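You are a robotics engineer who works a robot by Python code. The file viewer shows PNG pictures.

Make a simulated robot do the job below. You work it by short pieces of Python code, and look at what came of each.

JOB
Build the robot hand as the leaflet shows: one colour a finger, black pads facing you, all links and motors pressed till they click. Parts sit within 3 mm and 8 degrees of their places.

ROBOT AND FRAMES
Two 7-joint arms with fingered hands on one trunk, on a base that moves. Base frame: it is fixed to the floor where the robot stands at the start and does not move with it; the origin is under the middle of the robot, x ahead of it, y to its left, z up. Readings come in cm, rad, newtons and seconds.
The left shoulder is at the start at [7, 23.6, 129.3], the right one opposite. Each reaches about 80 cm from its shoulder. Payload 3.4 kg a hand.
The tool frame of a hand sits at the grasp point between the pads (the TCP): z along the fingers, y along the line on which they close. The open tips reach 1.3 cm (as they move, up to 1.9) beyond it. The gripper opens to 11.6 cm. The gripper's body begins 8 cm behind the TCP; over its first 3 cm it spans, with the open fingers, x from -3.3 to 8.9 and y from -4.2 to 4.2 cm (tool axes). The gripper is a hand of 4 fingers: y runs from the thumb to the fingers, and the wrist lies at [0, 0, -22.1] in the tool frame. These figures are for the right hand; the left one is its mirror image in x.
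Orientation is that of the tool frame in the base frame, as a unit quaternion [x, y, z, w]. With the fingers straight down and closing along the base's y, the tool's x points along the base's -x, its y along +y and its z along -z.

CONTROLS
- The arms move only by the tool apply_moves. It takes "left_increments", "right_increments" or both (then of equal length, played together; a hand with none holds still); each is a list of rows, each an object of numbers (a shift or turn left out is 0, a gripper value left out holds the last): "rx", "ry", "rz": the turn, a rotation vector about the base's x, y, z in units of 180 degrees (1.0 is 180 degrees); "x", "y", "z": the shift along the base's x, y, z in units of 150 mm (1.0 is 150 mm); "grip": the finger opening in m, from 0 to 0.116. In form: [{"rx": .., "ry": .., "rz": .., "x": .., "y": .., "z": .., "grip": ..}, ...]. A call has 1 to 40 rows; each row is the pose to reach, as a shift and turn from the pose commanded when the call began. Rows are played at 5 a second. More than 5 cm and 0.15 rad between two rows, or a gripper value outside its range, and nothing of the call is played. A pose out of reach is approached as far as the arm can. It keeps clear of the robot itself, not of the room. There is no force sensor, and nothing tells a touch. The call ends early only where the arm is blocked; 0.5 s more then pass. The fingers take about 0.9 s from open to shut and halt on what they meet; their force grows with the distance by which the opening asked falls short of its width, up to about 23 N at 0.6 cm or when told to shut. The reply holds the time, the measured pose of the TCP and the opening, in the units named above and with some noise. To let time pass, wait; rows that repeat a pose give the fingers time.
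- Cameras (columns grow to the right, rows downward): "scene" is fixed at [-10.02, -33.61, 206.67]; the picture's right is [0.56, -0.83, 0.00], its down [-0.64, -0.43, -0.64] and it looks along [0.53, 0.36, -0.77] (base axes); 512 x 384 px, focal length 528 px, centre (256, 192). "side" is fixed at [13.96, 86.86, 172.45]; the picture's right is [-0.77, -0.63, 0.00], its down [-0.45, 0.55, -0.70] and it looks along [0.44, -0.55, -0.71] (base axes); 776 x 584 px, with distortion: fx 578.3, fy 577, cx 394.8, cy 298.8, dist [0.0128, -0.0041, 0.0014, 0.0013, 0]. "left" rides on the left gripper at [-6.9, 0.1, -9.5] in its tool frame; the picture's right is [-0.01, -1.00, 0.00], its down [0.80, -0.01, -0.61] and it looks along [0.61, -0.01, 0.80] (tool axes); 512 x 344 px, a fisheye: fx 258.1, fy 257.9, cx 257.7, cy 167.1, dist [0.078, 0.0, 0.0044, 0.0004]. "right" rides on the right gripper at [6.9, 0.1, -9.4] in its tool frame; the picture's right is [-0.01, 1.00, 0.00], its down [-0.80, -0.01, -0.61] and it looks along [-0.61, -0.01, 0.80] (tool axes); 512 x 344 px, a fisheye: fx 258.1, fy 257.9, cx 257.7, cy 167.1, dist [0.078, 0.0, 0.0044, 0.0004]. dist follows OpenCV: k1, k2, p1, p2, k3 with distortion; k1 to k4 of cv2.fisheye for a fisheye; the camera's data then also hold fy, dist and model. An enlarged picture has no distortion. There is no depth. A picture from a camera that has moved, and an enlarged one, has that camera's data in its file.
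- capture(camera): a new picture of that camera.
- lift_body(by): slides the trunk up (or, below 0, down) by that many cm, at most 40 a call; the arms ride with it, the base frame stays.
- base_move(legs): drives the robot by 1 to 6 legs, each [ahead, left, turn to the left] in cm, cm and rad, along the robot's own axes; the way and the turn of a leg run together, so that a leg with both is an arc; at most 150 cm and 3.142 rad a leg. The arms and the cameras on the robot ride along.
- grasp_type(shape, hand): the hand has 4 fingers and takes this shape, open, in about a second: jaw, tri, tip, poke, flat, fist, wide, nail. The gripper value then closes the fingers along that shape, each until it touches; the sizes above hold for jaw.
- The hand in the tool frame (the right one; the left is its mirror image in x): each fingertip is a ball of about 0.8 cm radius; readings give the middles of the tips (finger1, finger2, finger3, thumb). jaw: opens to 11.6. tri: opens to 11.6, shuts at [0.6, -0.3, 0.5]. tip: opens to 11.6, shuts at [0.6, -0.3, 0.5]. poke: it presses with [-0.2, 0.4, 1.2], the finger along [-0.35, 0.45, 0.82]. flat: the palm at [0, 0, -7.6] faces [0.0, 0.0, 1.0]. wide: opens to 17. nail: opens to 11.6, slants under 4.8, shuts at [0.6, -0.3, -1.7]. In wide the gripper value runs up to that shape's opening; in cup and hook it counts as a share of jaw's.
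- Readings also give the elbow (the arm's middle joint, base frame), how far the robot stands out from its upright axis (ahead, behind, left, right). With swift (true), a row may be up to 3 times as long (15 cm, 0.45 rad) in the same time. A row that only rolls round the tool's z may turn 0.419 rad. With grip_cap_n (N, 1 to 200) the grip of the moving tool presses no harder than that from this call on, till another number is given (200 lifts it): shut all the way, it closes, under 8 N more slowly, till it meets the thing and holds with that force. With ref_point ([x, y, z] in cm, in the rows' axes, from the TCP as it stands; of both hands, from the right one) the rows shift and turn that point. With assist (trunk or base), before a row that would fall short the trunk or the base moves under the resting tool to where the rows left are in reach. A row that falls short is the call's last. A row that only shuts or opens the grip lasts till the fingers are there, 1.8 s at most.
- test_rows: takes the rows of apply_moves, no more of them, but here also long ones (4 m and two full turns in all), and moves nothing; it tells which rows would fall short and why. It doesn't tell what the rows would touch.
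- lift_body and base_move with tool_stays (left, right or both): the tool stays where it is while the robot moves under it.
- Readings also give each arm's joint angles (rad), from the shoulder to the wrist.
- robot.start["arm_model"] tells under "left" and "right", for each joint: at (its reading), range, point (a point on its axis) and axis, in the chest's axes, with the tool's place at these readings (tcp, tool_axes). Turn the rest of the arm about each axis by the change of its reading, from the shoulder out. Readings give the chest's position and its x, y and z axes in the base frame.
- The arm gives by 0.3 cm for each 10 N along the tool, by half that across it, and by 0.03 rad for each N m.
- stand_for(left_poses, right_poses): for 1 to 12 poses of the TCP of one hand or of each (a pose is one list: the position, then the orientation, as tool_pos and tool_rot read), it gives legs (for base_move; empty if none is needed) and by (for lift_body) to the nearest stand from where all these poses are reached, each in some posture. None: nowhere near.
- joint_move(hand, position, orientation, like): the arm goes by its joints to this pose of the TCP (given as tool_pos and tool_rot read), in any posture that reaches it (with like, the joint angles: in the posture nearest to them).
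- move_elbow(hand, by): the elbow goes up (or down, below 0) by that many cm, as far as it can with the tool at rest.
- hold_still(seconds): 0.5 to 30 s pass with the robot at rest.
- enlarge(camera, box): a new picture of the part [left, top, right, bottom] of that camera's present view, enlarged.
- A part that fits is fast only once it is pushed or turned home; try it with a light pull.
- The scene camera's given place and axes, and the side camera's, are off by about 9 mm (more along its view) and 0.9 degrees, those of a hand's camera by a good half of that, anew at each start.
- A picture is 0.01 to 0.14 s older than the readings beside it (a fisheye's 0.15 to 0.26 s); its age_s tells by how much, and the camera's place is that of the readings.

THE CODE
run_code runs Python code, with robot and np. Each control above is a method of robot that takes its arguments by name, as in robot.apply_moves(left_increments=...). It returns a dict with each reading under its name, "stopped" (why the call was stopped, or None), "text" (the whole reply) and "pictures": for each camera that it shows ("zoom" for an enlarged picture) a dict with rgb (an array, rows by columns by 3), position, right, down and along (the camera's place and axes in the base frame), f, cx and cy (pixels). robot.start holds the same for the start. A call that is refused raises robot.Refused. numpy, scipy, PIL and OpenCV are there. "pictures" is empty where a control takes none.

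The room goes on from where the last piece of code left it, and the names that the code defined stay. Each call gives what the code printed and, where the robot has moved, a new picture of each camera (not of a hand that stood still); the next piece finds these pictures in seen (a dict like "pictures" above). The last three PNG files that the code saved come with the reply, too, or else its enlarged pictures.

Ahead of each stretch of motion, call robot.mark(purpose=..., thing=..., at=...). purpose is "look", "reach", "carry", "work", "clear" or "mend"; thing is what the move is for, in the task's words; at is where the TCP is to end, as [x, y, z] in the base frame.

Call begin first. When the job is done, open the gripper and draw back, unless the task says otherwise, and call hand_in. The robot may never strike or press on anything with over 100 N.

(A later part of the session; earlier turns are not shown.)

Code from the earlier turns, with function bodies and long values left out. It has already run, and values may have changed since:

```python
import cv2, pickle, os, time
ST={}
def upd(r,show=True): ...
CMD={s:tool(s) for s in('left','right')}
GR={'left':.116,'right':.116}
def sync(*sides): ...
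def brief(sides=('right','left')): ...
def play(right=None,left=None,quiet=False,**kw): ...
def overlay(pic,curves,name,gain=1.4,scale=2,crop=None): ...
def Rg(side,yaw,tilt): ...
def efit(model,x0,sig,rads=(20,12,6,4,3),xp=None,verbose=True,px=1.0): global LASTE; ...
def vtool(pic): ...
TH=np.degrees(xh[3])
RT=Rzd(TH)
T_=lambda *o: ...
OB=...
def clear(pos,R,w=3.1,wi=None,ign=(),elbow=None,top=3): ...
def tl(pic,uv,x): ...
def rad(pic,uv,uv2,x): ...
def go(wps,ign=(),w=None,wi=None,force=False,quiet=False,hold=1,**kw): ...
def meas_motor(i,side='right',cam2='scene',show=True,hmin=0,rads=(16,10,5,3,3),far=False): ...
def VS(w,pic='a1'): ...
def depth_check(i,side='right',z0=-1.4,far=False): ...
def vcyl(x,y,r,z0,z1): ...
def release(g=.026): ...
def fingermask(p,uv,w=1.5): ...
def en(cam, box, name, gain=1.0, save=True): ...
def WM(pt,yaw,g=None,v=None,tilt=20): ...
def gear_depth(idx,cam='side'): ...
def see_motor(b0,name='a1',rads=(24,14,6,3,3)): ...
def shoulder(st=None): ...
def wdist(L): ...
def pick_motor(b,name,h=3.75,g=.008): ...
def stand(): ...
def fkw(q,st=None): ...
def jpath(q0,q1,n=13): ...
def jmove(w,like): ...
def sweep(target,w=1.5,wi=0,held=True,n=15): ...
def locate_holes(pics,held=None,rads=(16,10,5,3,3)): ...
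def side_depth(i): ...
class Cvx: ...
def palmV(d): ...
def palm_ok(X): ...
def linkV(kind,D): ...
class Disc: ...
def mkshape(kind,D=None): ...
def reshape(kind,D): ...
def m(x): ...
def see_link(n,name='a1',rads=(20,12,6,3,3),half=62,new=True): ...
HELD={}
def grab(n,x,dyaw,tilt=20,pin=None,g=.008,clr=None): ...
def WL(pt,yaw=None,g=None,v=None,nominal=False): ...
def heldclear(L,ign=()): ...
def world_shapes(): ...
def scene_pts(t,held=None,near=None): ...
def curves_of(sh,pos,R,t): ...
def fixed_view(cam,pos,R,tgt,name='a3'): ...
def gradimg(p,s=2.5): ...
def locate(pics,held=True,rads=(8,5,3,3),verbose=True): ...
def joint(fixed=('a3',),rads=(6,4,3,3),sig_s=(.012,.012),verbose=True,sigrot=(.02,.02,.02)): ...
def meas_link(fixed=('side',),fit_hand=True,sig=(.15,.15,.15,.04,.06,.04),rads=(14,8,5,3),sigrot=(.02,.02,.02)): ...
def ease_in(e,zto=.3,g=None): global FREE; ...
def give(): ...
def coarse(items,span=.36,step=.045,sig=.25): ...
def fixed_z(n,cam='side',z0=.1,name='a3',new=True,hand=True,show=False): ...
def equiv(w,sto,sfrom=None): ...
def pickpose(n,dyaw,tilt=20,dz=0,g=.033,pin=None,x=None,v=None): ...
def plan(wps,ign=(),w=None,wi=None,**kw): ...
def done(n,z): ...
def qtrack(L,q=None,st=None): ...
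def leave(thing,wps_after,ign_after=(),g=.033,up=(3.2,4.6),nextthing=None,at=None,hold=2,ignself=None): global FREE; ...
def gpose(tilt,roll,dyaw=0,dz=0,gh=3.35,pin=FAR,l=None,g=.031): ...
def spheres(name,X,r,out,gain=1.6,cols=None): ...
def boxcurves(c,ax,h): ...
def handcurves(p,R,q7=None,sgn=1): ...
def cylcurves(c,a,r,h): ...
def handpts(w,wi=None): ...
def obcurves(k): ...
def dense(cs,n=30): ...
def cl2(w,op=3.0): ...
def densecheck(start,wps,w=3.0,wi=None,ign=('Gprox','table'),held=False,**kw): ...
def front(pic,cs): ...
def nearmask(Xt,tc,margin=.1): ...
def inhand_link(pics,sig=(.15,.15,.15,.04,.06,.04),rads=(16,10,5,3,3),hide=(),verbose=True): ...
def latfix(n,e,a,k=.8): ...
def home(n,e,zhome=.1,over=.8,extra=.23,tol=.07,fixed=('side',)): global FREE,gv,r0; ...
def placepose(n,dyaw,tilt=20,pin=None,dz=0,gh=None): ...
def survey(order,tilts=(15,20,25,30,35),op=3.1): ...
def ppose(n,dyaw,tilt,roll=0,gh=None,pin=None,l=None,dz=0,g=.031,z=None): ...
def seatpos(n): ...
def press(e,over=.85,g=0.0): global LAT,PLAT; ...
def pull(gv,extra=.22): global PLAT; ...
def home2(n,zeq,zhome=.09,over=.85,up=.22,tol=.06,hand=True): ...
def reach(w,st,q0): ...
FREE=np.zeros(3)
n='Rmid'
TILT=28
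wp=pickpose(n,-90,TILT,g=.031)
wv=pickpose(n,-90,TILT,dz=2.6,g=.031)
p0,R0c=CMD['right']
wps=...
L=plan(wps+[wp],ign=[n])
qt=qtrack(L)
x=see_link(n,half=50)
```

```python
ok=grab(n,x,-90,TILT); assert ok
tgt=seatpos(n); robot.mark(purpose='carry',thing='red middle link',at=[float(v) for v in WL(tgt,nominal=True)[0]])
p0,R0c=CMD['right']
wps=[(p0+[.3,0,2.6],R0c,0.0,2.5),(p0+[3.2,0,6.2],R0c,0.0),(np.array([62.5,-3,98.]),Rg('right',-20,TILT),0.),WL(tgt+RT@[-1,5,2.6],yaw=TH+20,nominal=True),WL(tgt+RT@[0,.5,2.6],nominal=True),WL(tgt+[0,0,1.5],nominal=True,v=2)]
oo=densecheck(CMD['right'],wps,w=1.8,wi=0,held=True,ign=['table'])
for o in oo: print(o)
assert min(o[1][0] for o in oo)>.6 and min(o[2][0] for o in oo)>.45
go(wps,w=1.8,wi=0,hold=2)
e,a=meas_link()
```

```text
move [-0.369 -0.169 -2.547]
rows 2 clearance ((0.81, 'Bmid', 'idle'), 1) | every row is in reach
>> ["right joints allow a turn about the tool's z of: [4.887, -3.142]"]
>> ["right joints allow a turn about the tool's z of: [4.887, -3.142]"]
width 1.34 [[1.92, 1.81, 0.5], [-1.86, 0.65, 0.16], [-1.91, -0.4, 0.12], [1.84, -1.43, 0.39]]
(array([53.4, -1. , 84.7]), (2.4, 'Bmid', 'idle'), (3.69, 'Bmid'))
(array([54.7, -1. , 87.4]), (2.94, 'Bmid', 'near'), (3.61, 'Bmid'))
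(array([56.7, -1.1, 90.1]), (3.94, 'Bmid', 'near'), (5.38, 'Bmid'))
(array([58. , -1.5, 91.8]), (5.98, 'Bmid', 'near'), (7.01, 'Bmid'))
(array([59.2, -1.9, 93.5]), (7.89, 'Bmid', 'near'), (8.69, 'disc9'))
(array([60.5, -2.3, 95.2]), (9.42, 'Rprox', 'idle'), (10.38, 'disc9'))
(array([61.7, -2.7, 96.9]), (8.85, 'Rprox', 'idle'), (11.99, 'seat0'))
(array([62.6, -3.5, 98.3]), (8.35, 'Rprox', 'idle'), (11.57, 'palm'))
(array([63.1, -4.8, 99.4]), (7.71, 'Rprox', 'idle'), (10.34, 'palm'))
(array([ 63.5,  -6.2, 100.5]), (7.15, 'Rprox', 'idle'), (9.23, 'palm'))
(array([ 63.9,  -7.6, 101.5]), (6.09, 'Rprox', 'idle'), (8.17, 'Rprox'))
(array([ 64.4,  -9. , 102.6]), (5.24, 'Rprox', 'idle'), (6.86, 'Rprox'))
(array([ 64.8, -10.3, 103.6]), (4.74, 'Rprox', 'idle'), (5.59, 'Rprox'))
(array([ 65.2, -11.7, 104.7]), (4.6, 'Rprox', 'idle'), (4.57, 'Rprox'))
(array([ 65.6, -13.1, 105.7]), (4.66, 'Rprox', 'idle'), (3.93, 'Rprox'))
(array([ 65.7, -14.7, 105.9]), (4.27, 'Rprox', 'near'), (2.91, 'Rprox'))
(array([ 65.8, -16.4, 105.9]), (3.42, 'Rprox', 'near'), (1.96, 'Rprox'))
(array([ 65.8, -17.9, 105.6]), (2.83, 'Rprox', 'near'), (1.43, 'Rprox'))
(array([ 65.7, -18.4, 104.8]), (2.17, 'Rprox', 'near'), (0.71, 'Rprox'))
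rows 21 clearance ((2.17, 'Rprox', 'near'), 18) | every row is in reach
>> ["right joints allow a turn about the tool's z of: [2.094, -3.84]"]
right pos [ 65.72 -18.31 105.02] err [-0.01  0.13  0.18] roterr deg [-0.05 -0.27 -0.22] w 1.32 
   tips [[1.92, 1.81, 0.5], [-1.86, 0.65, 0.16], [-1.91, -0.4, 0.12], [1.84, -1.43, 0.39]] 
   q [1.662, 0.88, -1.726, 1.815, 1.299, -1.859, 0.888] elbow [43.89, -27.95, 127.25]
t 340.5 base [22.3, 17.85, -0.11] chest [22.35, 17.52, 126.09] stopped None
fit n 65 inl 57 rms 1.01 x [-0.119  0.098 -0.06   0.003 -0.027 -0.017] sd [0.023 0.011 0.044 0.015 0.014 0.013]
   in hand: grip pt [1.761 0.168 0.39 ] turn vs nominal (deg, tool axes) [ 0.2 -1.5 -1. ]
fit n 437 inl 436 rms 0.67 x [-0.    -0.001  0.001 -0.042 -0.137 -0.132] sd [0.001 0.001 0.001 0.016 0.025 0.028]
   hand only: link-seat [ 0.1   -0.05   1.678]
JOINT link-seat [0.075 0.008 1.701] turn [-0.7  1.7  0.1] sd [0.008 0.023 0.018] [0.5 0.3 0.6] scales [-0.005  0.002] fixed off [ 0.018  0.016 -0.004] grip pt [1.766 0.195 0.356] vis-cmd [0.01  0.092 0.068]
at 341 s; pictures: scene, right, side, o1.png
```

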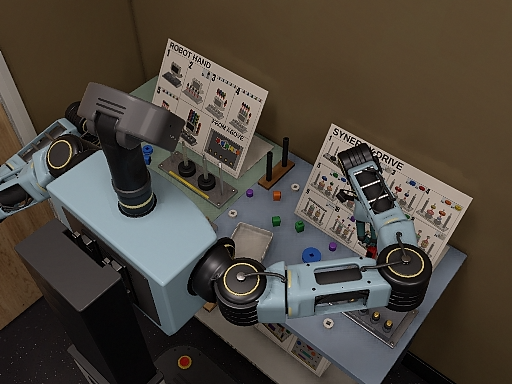

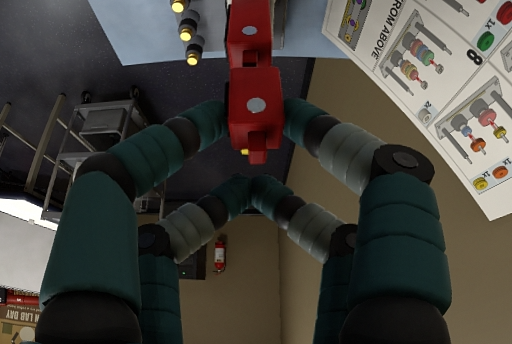

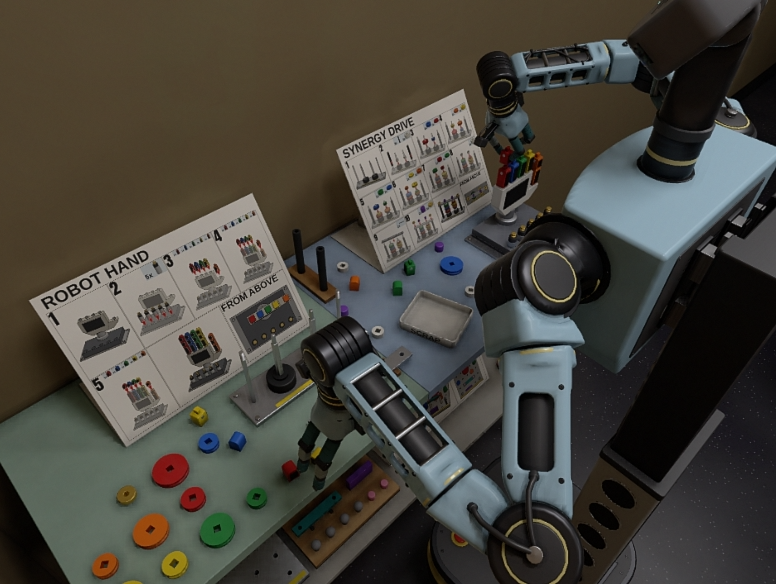

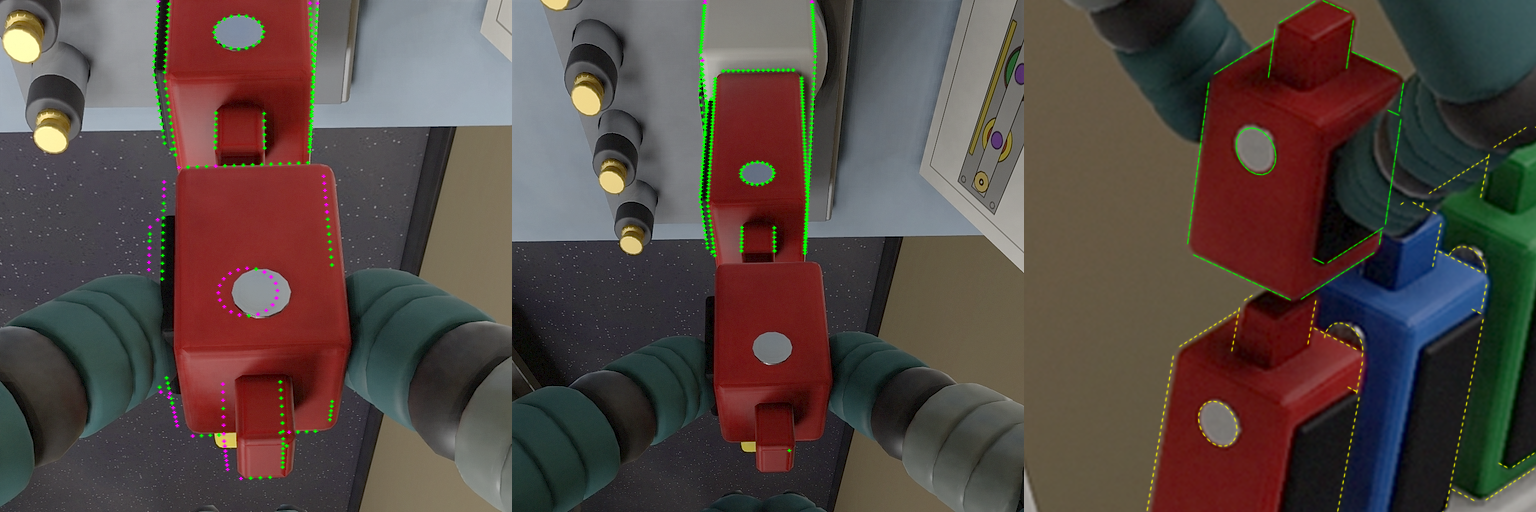

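```python
HELD['b']=HELD['b']+[0,.16,0]
e,a=meas_link(rads=(20,12,6,3,3))
grab0=grab
def grab(n,x,dyaw,tilt=20,pin=None,g=.008):
    ok=grab0(n,x,dyaw,tilt,pin,g); t=np.array(ST['right_fingertips']); i=(0,3) if HELD['pin'][0]>0 else (1,2)
    HELD['b']=HELD['b']+[0,.07+(t[i[0],1]+t[i[1],1])/2*.8,-.15]; return ok
```

```text
fit n 139 inl 136 rms 0.6 x [-0.045 -0.028  0.095  0.01   0.011  0.019] sd [0.012 0.005 0.025 0.006 0.007 0.006]
   in hand: grip pt [1.721 0.327 0.451] turn vs nominal (deg, tool axes) [ 2.2  0.2 -0.1]
fit n 434 inl 434 rms 0.67 x [-0.    -0.001  0.001 -0.043 -0.145 -0.138] sd [0.001 0.001 0.001 0.016 0.023 0.027]
   hand only: link-seat [ 0.209 -0.058  1.635]
JOINT link-seat [ 0.201 -0.13   1.565] turn [ 0.2  1.7 -1.3] sd [0.006 0.021 0.016] [0.3 0.2 0.3] scales [ 0.003 -0.002] fixed off [ 0.02   0.022 -0.007] grip pt [1.694 0.324 0.503] vis-cmd [0.002 0.055 0.025]
at 341 s; pictures: o1.png
```

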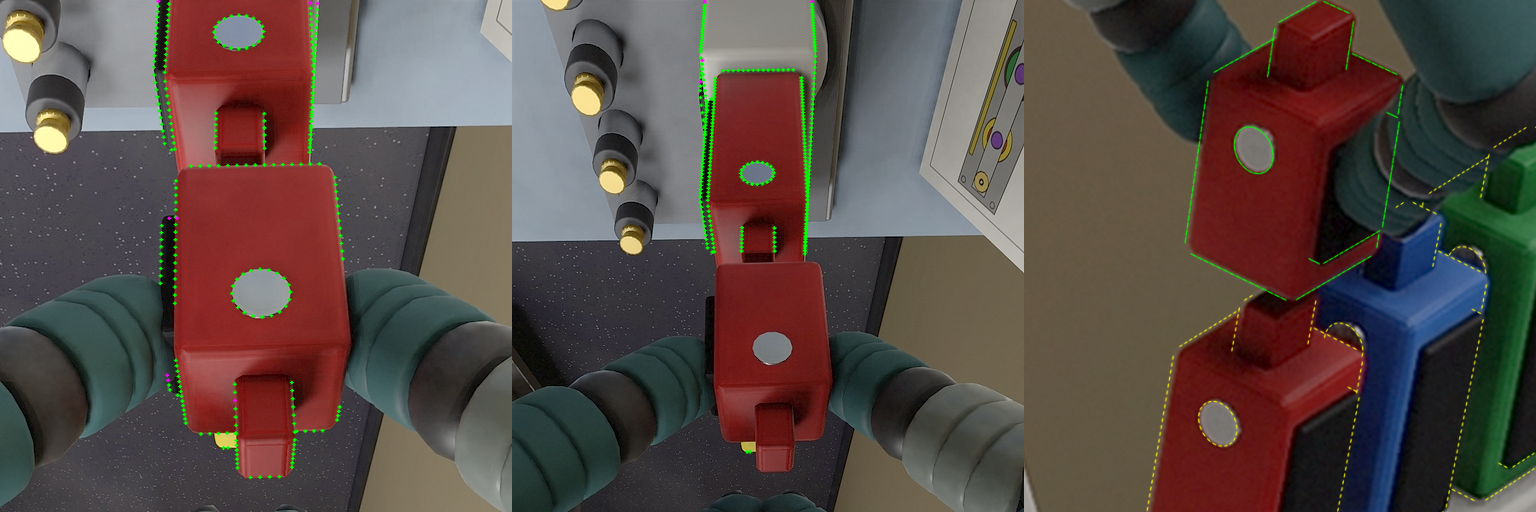

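```python
def align(n,thing,lim=.2):
    global ZEQ
    tgt=seatpos(n); robot.mark(purpose='work',thing=thing,at=[float(v) for v in WL(tgt)[0]])
    go([VS(WL(tgt+[0,0,1.18]))],n=2,hold=2,w=1.8,wi=0,quiet=True)
    e,a=meas_link()
    if np.abs(e[:2]).max()<lim and np.abs(a).max()<1.6 and e[2]>1.0 and LASTE[2][2]<.05:
        os.replace('o1.png','o0.png')
        ease_in(e*[.9,.9,1]); e,a=meas_link(); print('give',give()); zs=fixed_z(n,z0=.3); return e,a,zs
    print('NOT EASED IN'); return e,a,None
e,a,zs=align(n,'red middle link')
```

```text
rows 4 clearance ((1.74, 'Rprox', 'near'), 1) | every row is in reach
>> ["right joints allow a turn about the tool's z of: [2.094, -3.84]"]
fit n 139 inl 136 rms 0.6 x [ 0.024  0.003 -0.044 -0.001 -0.004 -0.002] sd [0.012 0.005 0.025 0.006 0.007 0.006]
   in hand: grip pt [1.719 0.327 0.459] turn vs nominal (deg, tool axes) [ 2.3  0.1 -0.1]
fit n 437 inl 437 rms 0.8 x [-0.001 -0.001  0.     0.07  -0.334 -0.161] sd [0.001 0.001 0.001 0.015 0.018 0.026]
   hand only: link-seat [ 0.032 -0.031  1.099]
JOINT link-seat [ 0.023 -0.061  1.084] turn [0.1 0.2 0.3] sd [0.006 0.022 0.017] [0.3 0.2 0.3] scales [0.003 0.007] fixed off [ 0.019  0.022 -0.01 ] grip pt [1.699 0.325 0.497] vis-cmd [ 0.032 -0.027 -0.079]
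>> ["right joints allow a turn about the tool's z of: [2.094, -3.84]"]
fit n 140 inl 139 rms 0.55 x [ 0.013 -0.044 -0.02  -0.013 -0.001 -0.003] sd [0.012 0.005 0.025 0.006 0.007 0.006]
   in hand: grip pt [1.712 0.281 0.477] turn vs nominal (deg, tool axes) [ 1.6  0.2 -0.2]
fit n 511 inl 509 rms 0.77 x [-0.001 -0.001 -0.    -0.012 -0.199 -0.068] sd [0.001 0.001 0.001 0.014 0.017 0.024]
   hand only: link-seat [ 0.015 -0.07   0.292]
JOINT link-seat [ 0.01  -0.117  0.231] turn [-0.2 -0.3  0.6] sd [0.006 0.024 0.017] [0.3 0.2 0.3] scales [0.003 0.   ] fixed off [0.017 0.013 0.001] grip pt [1.701 0.28  0.506] vis-cmd [ 0.054 -0.123 -0.133]
give -0.053999018735893856
   side z of Rmid: 0.281 +-0.019 (u -0.059, n 78)
at 343 s; pictures: scene, right, side, o0.png, o1.png
```

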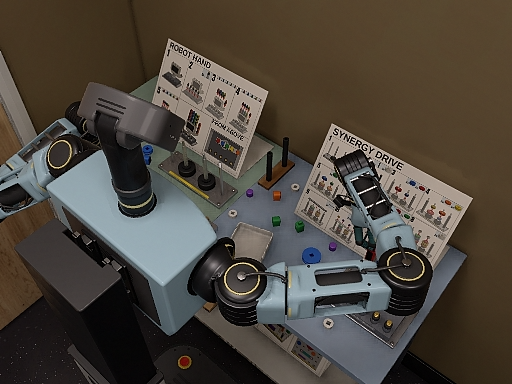

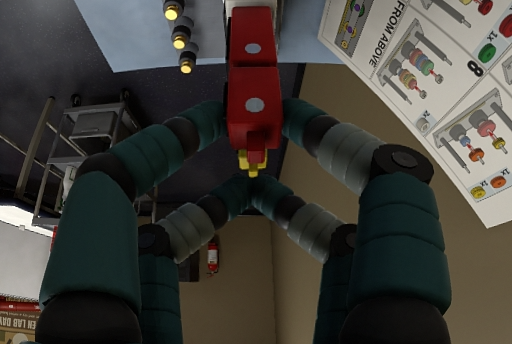

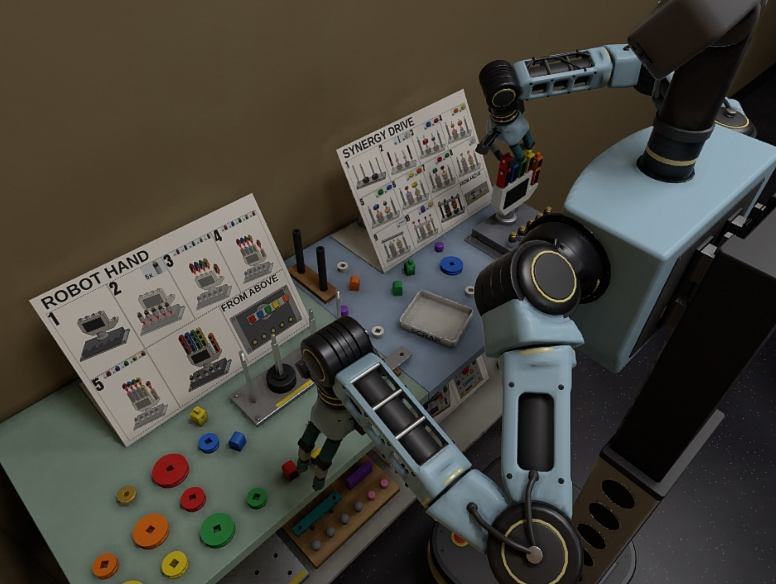

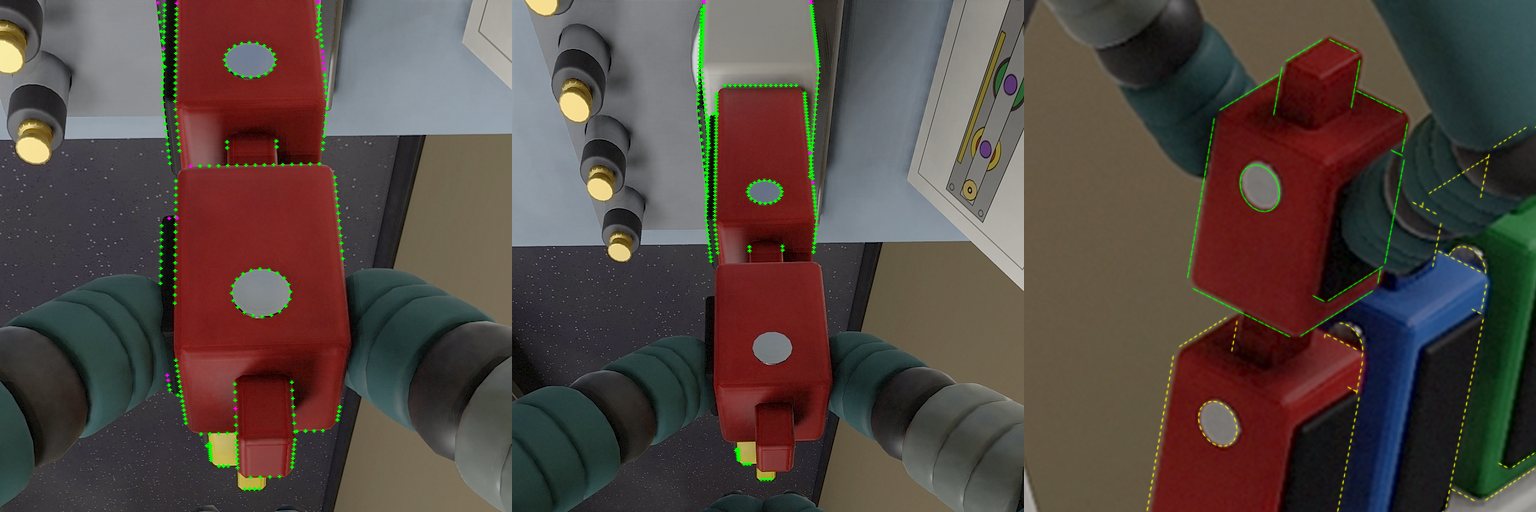

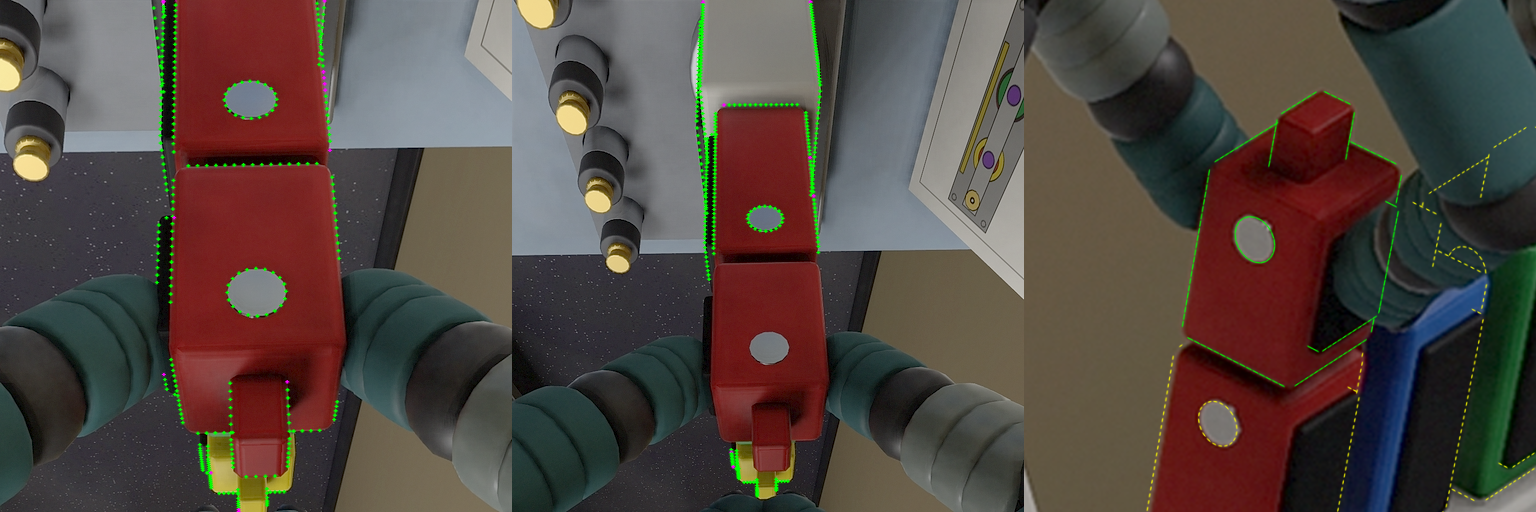

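```python
z=home2(n,.28,zhome=.125,up=.2)
```

```text
>> ["right joints allow a turn about the tool's z of: [2.094, -3.84]"]
   side z of Rmid: 0.148 +-0.019 (u -0.051, n 85)
PRESS reading give 0.76 z 0.148 w 1.34
>> ["right joints allow a turn about the tool's z of: [2.094, -3.84]"]
   side z of Rmid: 0.159 +-0.019 (u -0.046, n 82)
PULL reading give -0.32 z 0.159
at 345 s; pictures: scene, side, o1.png
```

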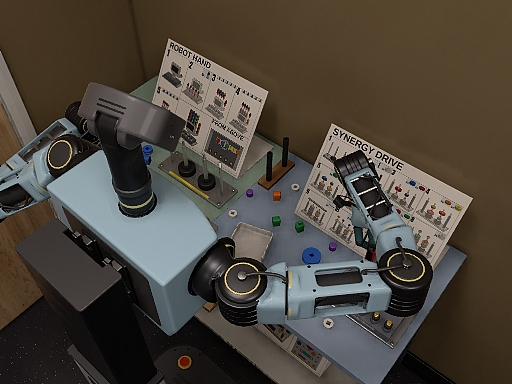

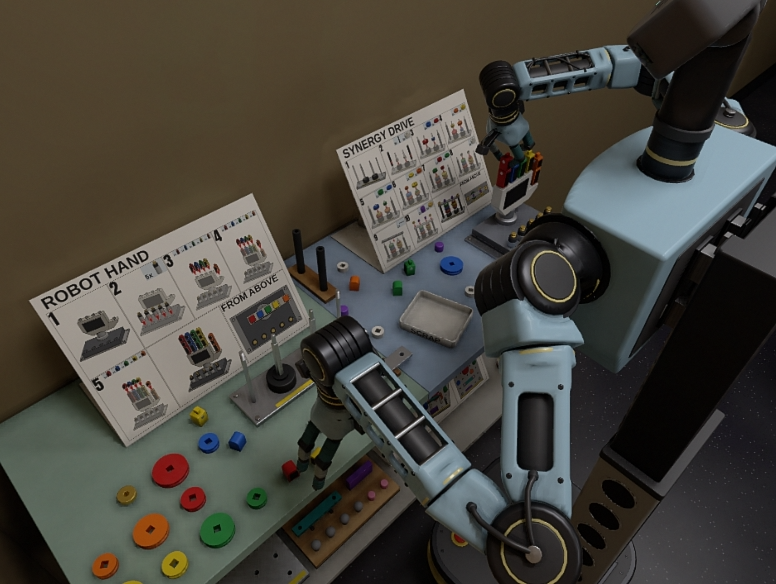

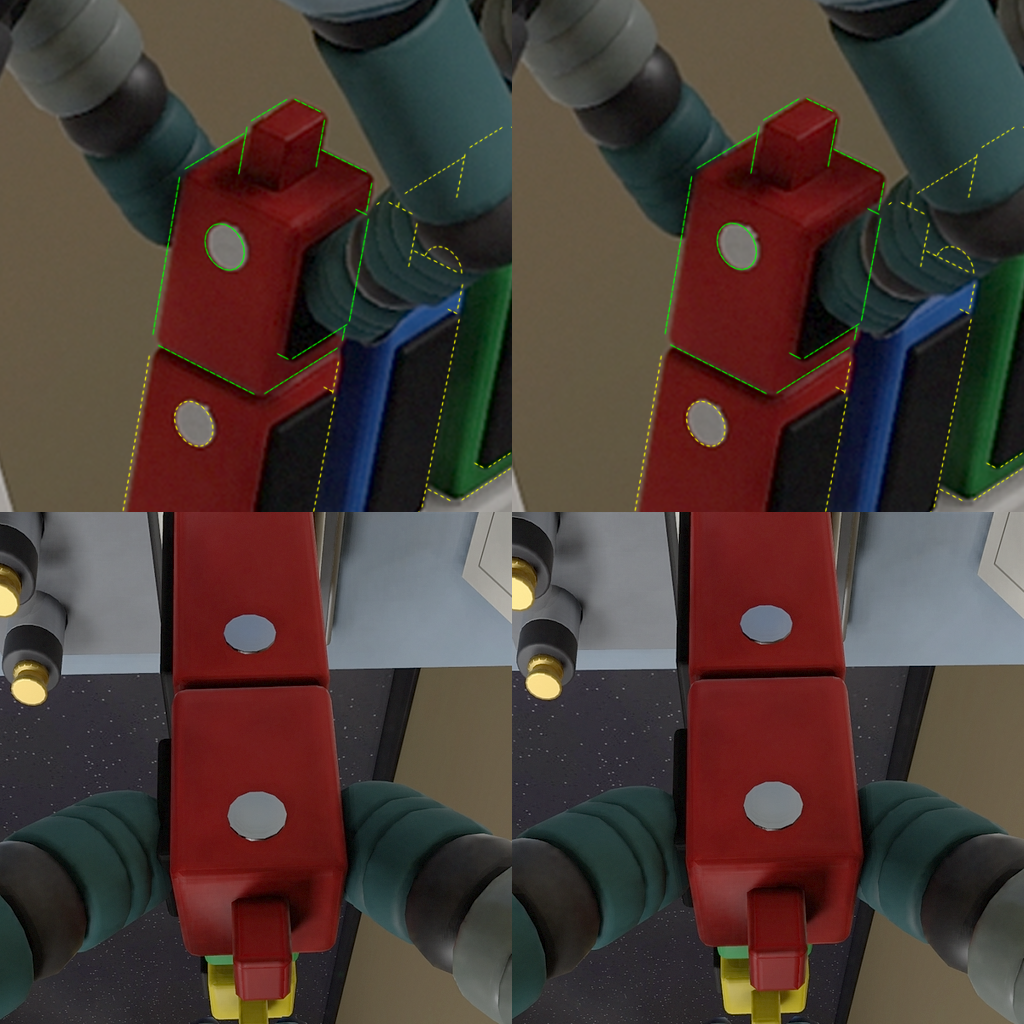

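```python
done('Rmid',.15)
n='Bmid'; TILT=33
wp=pickpose(n,-90,TILT,g=.030); wv=pickpose(n,-90,TILT,dz=2.6,g=.030); print(clear(wp[0],wp[1],3.0,ign=[n]))
wps=[(np.array([66,-8,104.]),Rg('right',-40,30),.032),(np.array([62,3,96.]),Rg('right',25,32),.031),(wv[0]+[1.5,.5,3.5],wv[1],.030),wv]
p0,R0c=CMD['right']; GR['right']=.033; L=plan([(p0+[0,0,2.6],R0c,.033,2.5),(p0+[0,.3,3.8],R0c,.033)]+wps+[wp],ign=[n,'Rmid']); GR['right']=0.; print(min(clear(a,b,3.3,top=1,ign=[n])[0] for a,b,g in L[1:-2]),min(wdist(L)))
assert min(wdist(L))>26
leave('red middle link',wps,[n],g=.033,up=(2.6,3.8),nextthing='blue middle link',at=wp[0])
x=see_link(n,half=50); print(x); fixed_z('Rmid',hand=False)
```

```text
[(0.83, 'tray', 'idle'), (1.05, 'disc8', 'near'), (1.09, 'table', 'near')]
rows 26 clearance ((0.83, 'tray', 'idle'), 25) | every row is in reach
wdist 27.1 39.1
(1.81, 'Rmid', 'near') 27.1
rows 28 clearance ((2.52, 'Rprox', 'near'), 0) | every row is in reach
own [0.42, 1.78, 2.0, 2.33, 2.33, 1.96]
arm (2.52, 'Rprox', 'near') q end [ 1.5   0.92 -2.32  2.2   0.79 -0.42 -1.24] max ik err 0.01
>> ["right joints allow a turn about the tool's z of: [2.094, -3.84]"]
>> ["right joints allow a turn about the tool's z of: [5.76, -2.269]"]
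right pos [53.96  5.98 86.11] err [-0.14  0.2  -0.01] roterr deg [ 0.08 -0.08  0.26] w 3.08 
   tips [[1.92, 2.34, 0.49], [-1.85, 2.36, 0.55], [-1.92, -2.29, 0.56], [1.9, -2.31, 0.39]] 
   q [1.41, 0.946, -2.217, 2.192, 0.812, -0.463, -1.318] elbow [41.43, -29.24, 121.82]
t 352.5 base [22.3, 17.85, -0.11] chest [22.26, 17.72, 126.24] stopped None
fit n 178 inl 175 rms 0.66 x [ 53.448   4.546  80.085 158.691] sd [0.007 0.012 0.014 0.253]
[ 53.448   4.546  80.085 158.691]
   side z of Rmid: 0.158 +-0.018 (u -0.058, n 118)
at 352 s; pictures: scene, right, side, o1.png
```

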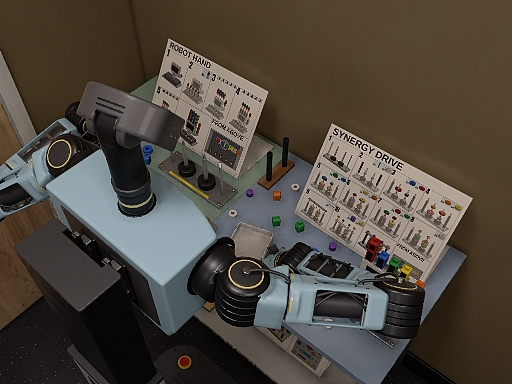

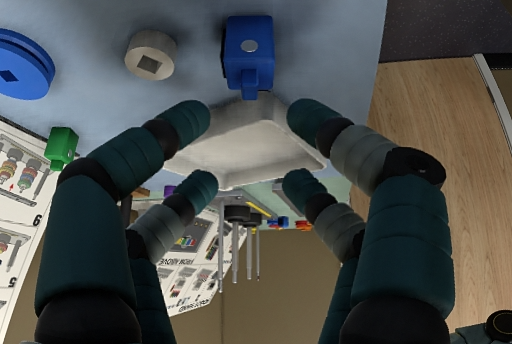

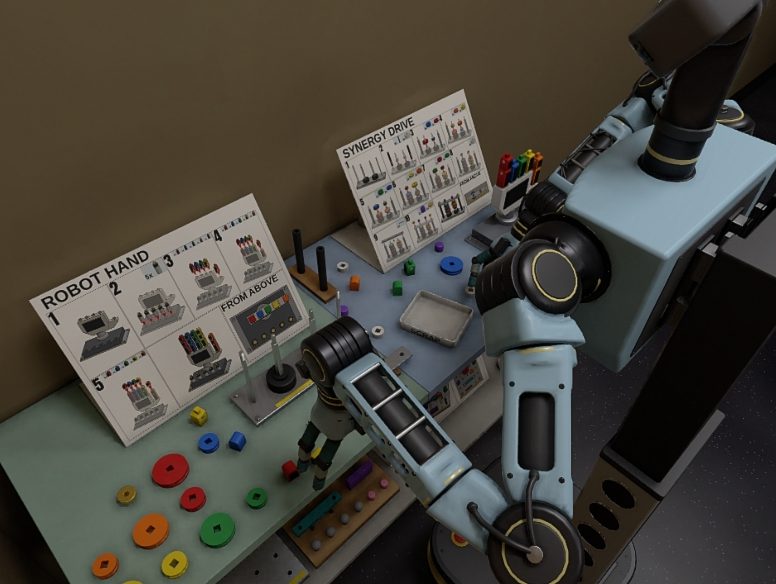

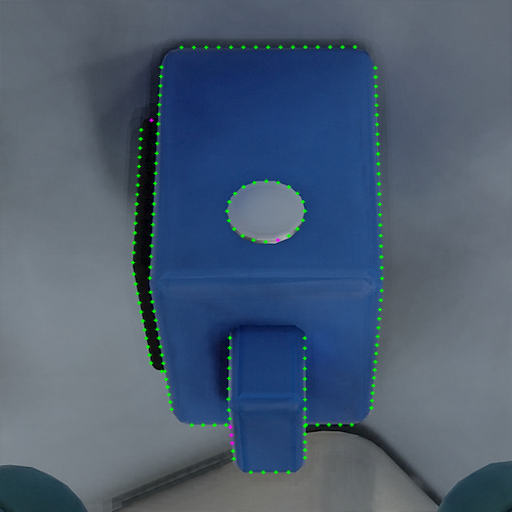

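```python
en('right',[130,0,390,260],'h6',save=False); print([c.cell_contents for c in OB['tray'].__closure__])
overlay('h6',front('h6',dense(obcurves('tray'),60)),'o1',scale=2,gain=1.6);
```

```text
[array([[ 0.996, -0.087,  0.   ],
       [ 0.087,  0.996,  0.   ],
       [ 0.   ,  0.   ,  1.   ]]), array([59.8, 15.9, 81. ]), array([7.3, 6.2, 1.8])]
at 352 s; pictures: o1.png
```

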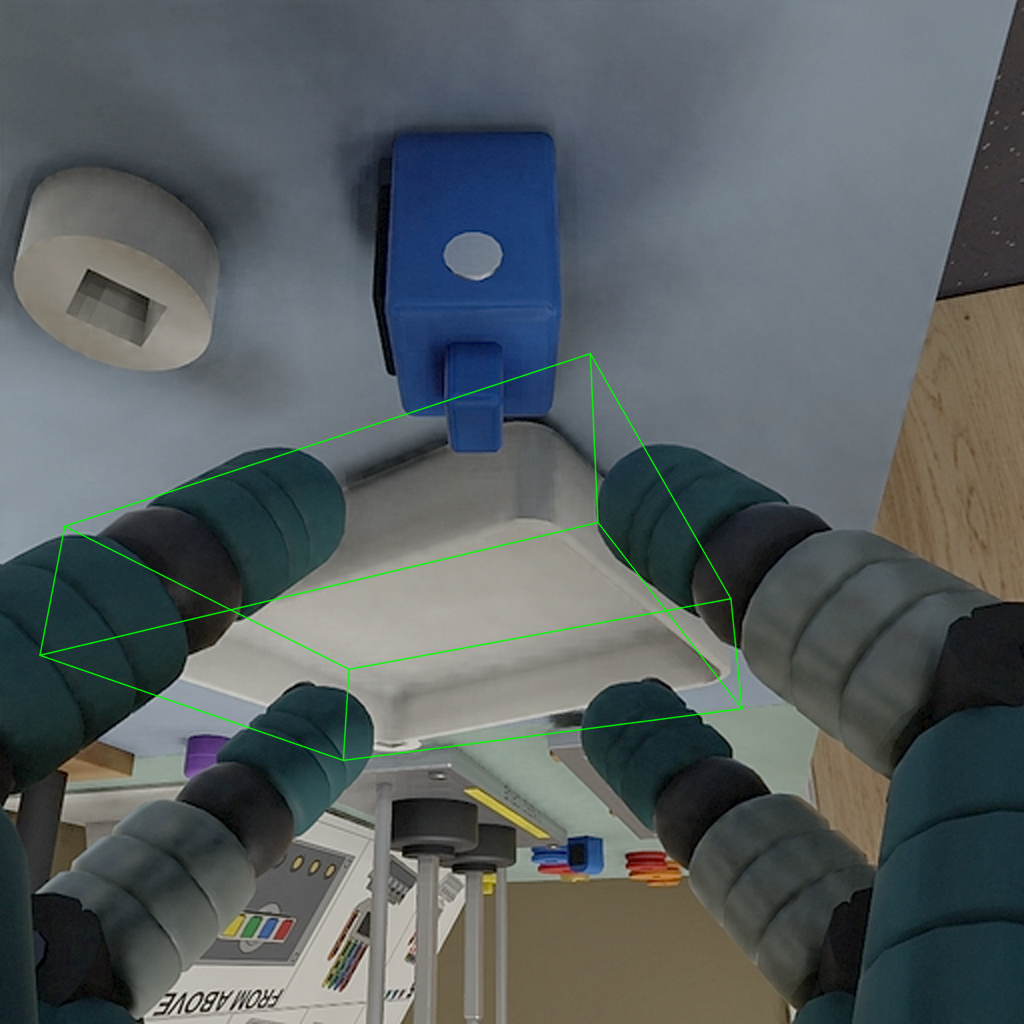

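```python
ok=grab(n,x,-90,TILT); assert ok
tgt=seatpos(n); robot.mark(purpose='carry',thing='blue middle link',at=[float(v) for v in WL(tgt,nominal=True)[0]])
p0,R0c=CMD['right']
wps=[(p0+[.2,0,2.8],R0c,0.0,2.5),(p0+[2.2,0,6.5],Rg('right',60,TILT),0.0),(np.array([62,2,97.]),Rg('right',15,TILT),0.),WL(tgt+RT@[-2.5,9,4.8],yaw=TH+35,nominal=True),WL(tgt+RT@[-2,2,5.0],yaw=TH+5,nominal=True),WL(tgt+RT@[-.3,-.1,3.8],nominal=True),WL(tgt+[0,0,1.5],nominal=True,v=2)]
oo=densecheck(CMD['right'],wps,w=1.8,wi=0,held=True,ign=['table'])
print(min(o[1] for o in oo),min(o[2] for o in oo)); print(*oo[-7:],sep='\n')
assert min(o[1][0] for o in oo)>.6 and min(o[2][0] for o in oo)>.45
go(wps,w=1.8,wi=0,hold=2)
e,a=meas_link(rads=(20,12,6,3,3))
```

```text
move [-0.073 -0.234 -2.71 ]
rows 2 clearance ((0.88, 'tray', 'idle'), 1) | every row is in reach
>> ["right joints allow a turn about the tool's z of: [5.76, -2.269]"]
>> ["right joints allow a turn about the tool's z of: [5.76, -2.269]"]
width 1.82 [[1.94, 1.69, 0.42], [-1.92, 0.53, 0.04], [-1.99, -0.5, 0.05], [1.78, -1.59, 0.35]]
(1.33, 'Rmid', 'near') (0.72, 'Bprox')
(array([ 64.4, -13.1, 108.2]), (4.66, 'Rmid', 'near'), (3.66, 'Rmid'))
(array([ 64.2, -14.9, 108.2]), (3.64, 'Rmid', 'near'), (2.61, 'Rmid'))
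(array([ 64. , -16.6, 108.3]), (2.51, 'Rmid', 'near'), (1.56, 'Rmid'))
(array([ 63.8, -18.3, 108.3]), (2.21, 'Rmid', 'near'), (1.45, 'Rmid'))
(array([ 64.4, -20.5, 107.6]), (1.9, 'Rmid', 'near'), (0.91, 'Rmid'))
(array([ 65.2, -21.5, 105.8]), (1.75, 'Rmid', 'near'), (1.02, 'Rmid'))
(array([ 65.3, -21.4, 104.8]), (1.33, 'Rmid', 'near'), (0.72, 'Bprox'))
rows 28 clearance ((1.33, 'Rmid', 'near'), 25) | every row is in reach
>> ["right joints allow a turn about the tool's z of: [2.094, -3.84]"]
right pos [ 65.49 -21.46 104.75] err [ 0.16 -0.01 -0.09] roterr deg [-0.06  0.19 -0.08] w 1.8 
   tips [[1.94, 1.69, 0.42], [-1.92, 0.53, 0.04], [-1.99, -0.5, 0.05], [1.78, -1.59, 0.35]] 
   q [1.777, 0.894, -1.906, 1.813, 1.286, -1.819, 0.862] elbow [42.91, -27.9, 129.01]
t 360.4 base [22.3, 17.85, -0.11] chest [22.47, 17.59, 126.09] stopped None
fit n 97 inl 96 rms 0.6 x [-0.042 -0.015 -0.018  0.023  0.007 -0.003] sd [0.022 0.007 0.036 0.007 0.01  0.006]
   in hand: grip pt [1.838 0.165 0.282] turn vs nominal (deg, tool axes) [ 1.3  0.4 -0.2]
fit n 285 inl 280 rms 0.77 x [-0.    -0.001 -0.001 -0.123 -0.199 -0.001] sd [0.001 0.001 0.001 0.011 0.015 0.013]
   hand only: link-seat [-0.009 -0.063  1.438]
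JOINT link-seat [-0.02  -0.088  1.4  ] turn [ 0.2  1.4 -0.8] sd [0.007 0.024 0.015] [0.4 0.2 0.4] scales [ 0.001 -0.005] fixed off [0.023 0.021 0.013] grip pt [1.842 0.163 0.291] vis-cmd [ 0.04  -0.07  -0.125]
at 360 s; pictures: scene, right, side, o1.png
```

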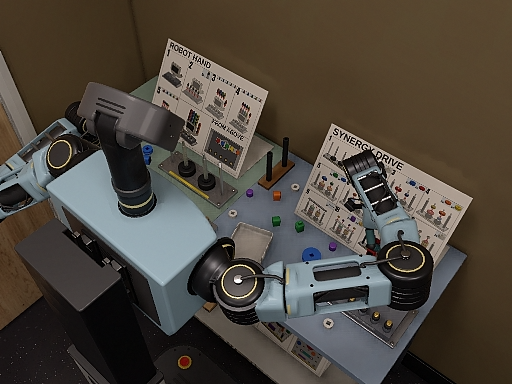

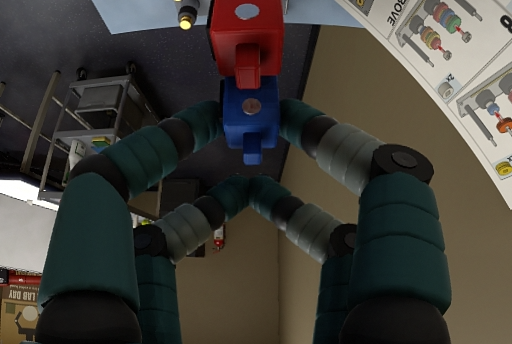

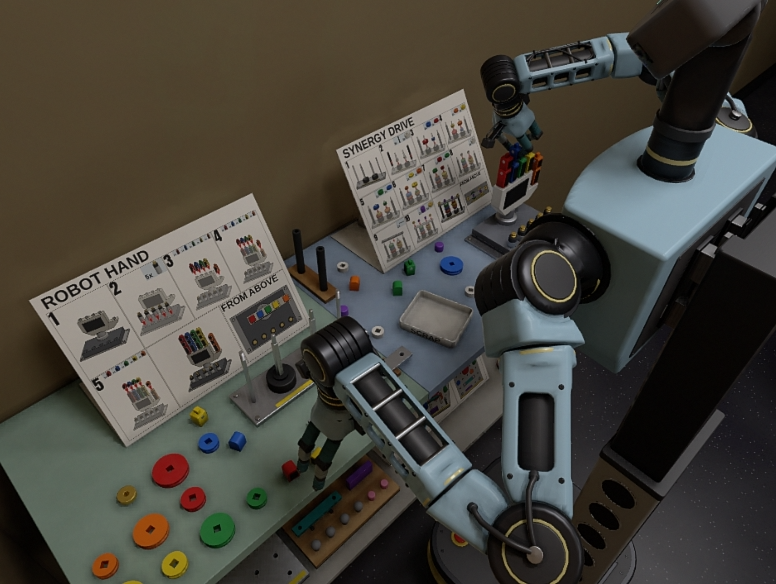

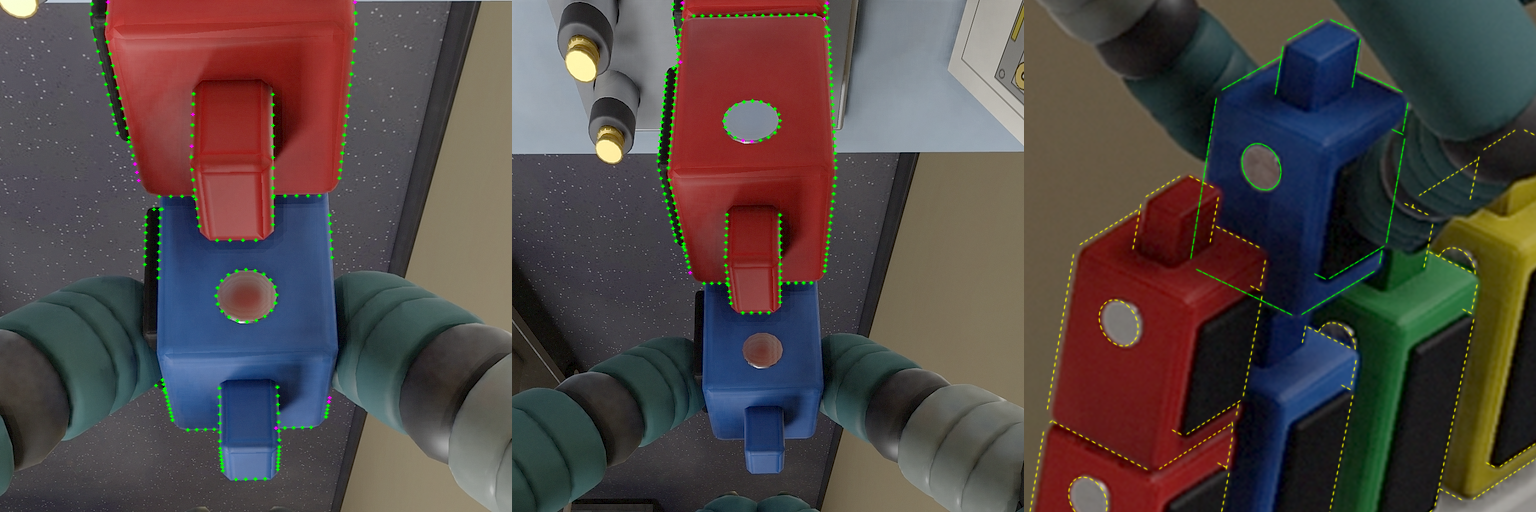

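```python
def align(n,thing,lim=.2,zh=1.24):
    global ZEQ
    tgt=seatpos(n); robot.mark(purpose='work',thing=thing,at=[float(v) for v in WL(tgt)[0]])
    go([VS(WL(tgt+[0,0,zh]))],n=2,hold=2,w=1.8,wi=0,quiet=True)
    e,a=meas_link()
    if np.abs(e[:2]).max()<lim and np.abs(a).max()<1.6 and e[2]>1.03 and LASTE[2][2]<.05:
        os.replace('o1.png','o0.png')
        ease_in(e*[.9,.9,1],zto=.34); e,a=meas_link(); print('give',give()); zs=fixed_z(n,z0=.33); return e,a,zs
    print('NOT EASED IN'); return e,a,None
def ease_in(e,zto=.3,g=None):
    global FREE
    FREE=vtool('a1')[0]-CMD['right'][0]
    p,R=CMD['right']; g=GR['right'] if g is None else g; d=-RT@[e[0],e[1],0]; dz=zto-e[2]; z1=min(0,1.08-e[2])
    zs=[z1*.6,z1]+list(np.linspace(z1,dz,4)[1:])
    play(right=[(p+d+[0,0,z],R,g) for z in zs+[dz]],quiet=True)
e,a,zs=align(n,'blue middle link')
```

```text
rows 4 clearance ((1.17, 'Rmid', 'near'), 1) | every row is in reach
>> ["right joints allow a turn about the tool's z of: [2.094, -3.84]"]
fit n 87 inl 87 rms 0.67 x [-0.01   0.001  0.001 -0.001  0.001 -0.001] sd [0.027 0.007 0.041 0.007 0.011 0.006]
   in hand: grip pt [1.831 0.163 0.292] turn vs nominal (deg, tool axes) [ 1.5  0.4 -0.1]
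fit n 307 inl 304 rms 0.76 x [-0.    -0.001 -0.001  0.097 -0.214  0.003] sd [0.001 0.001 0.001 0.011 0.014 0.013]
   hand only: link-seat [0.02  0.088 1.302]
JOINT link-seat [0.013 0.063 1.275] turn [ 0.1 -0.2 -0.4] sd [0.007 0.024 0.015] [0.5 0.2 0.4] scales [ 0.001 -0.004] fixed off [0.024 0.022 0.009] grip pt [1.833 0.162 0.298] vis-cmd [ 0.038 -0.003 -0.095]
>> ["right joints allow a turn about the tool's z of: [2.094, -3.84]"]
fit n 57 inl 55 rms 0.61 x [-0.014 -0.007 -0.002 -0.006  0.009  0.005] sd [0.046 0.012 0.061 0.009 0.025 0.012]
   in hand: grip pt [1.818 0.155 0.296] turn vs nominal (deg, tool axes) [1.2 0.8 0.2]
fit n 374 inl 369 rms 0.7 x [-0.    -0.001 -0.001 -0.005 -0.197  0.013] sd [0.001 0.001 0.001 0.01  0.012 0.011]
   hand only: link-seat [-0.035  0.068  0.521]
JOINT link-seat [-0.052 -0.     0.442] turn [-0.4 -0.4 -0.3] sd [0.009 0.033 0.018] [0.8 0.4 0.5] scales [ 0.005 -0.006] fixed off [0.024 0.021 0.013] grip pt [1.837 0.148 0.341] vis-cmd [-0.005  0.036  0.046]
give 0.14159455782461805
   side z of Bmid: 0.350 +-0.026 (u -0.048, n 50)
at 363 s; pictures: scene, right, side, o0.png, o1.png
```

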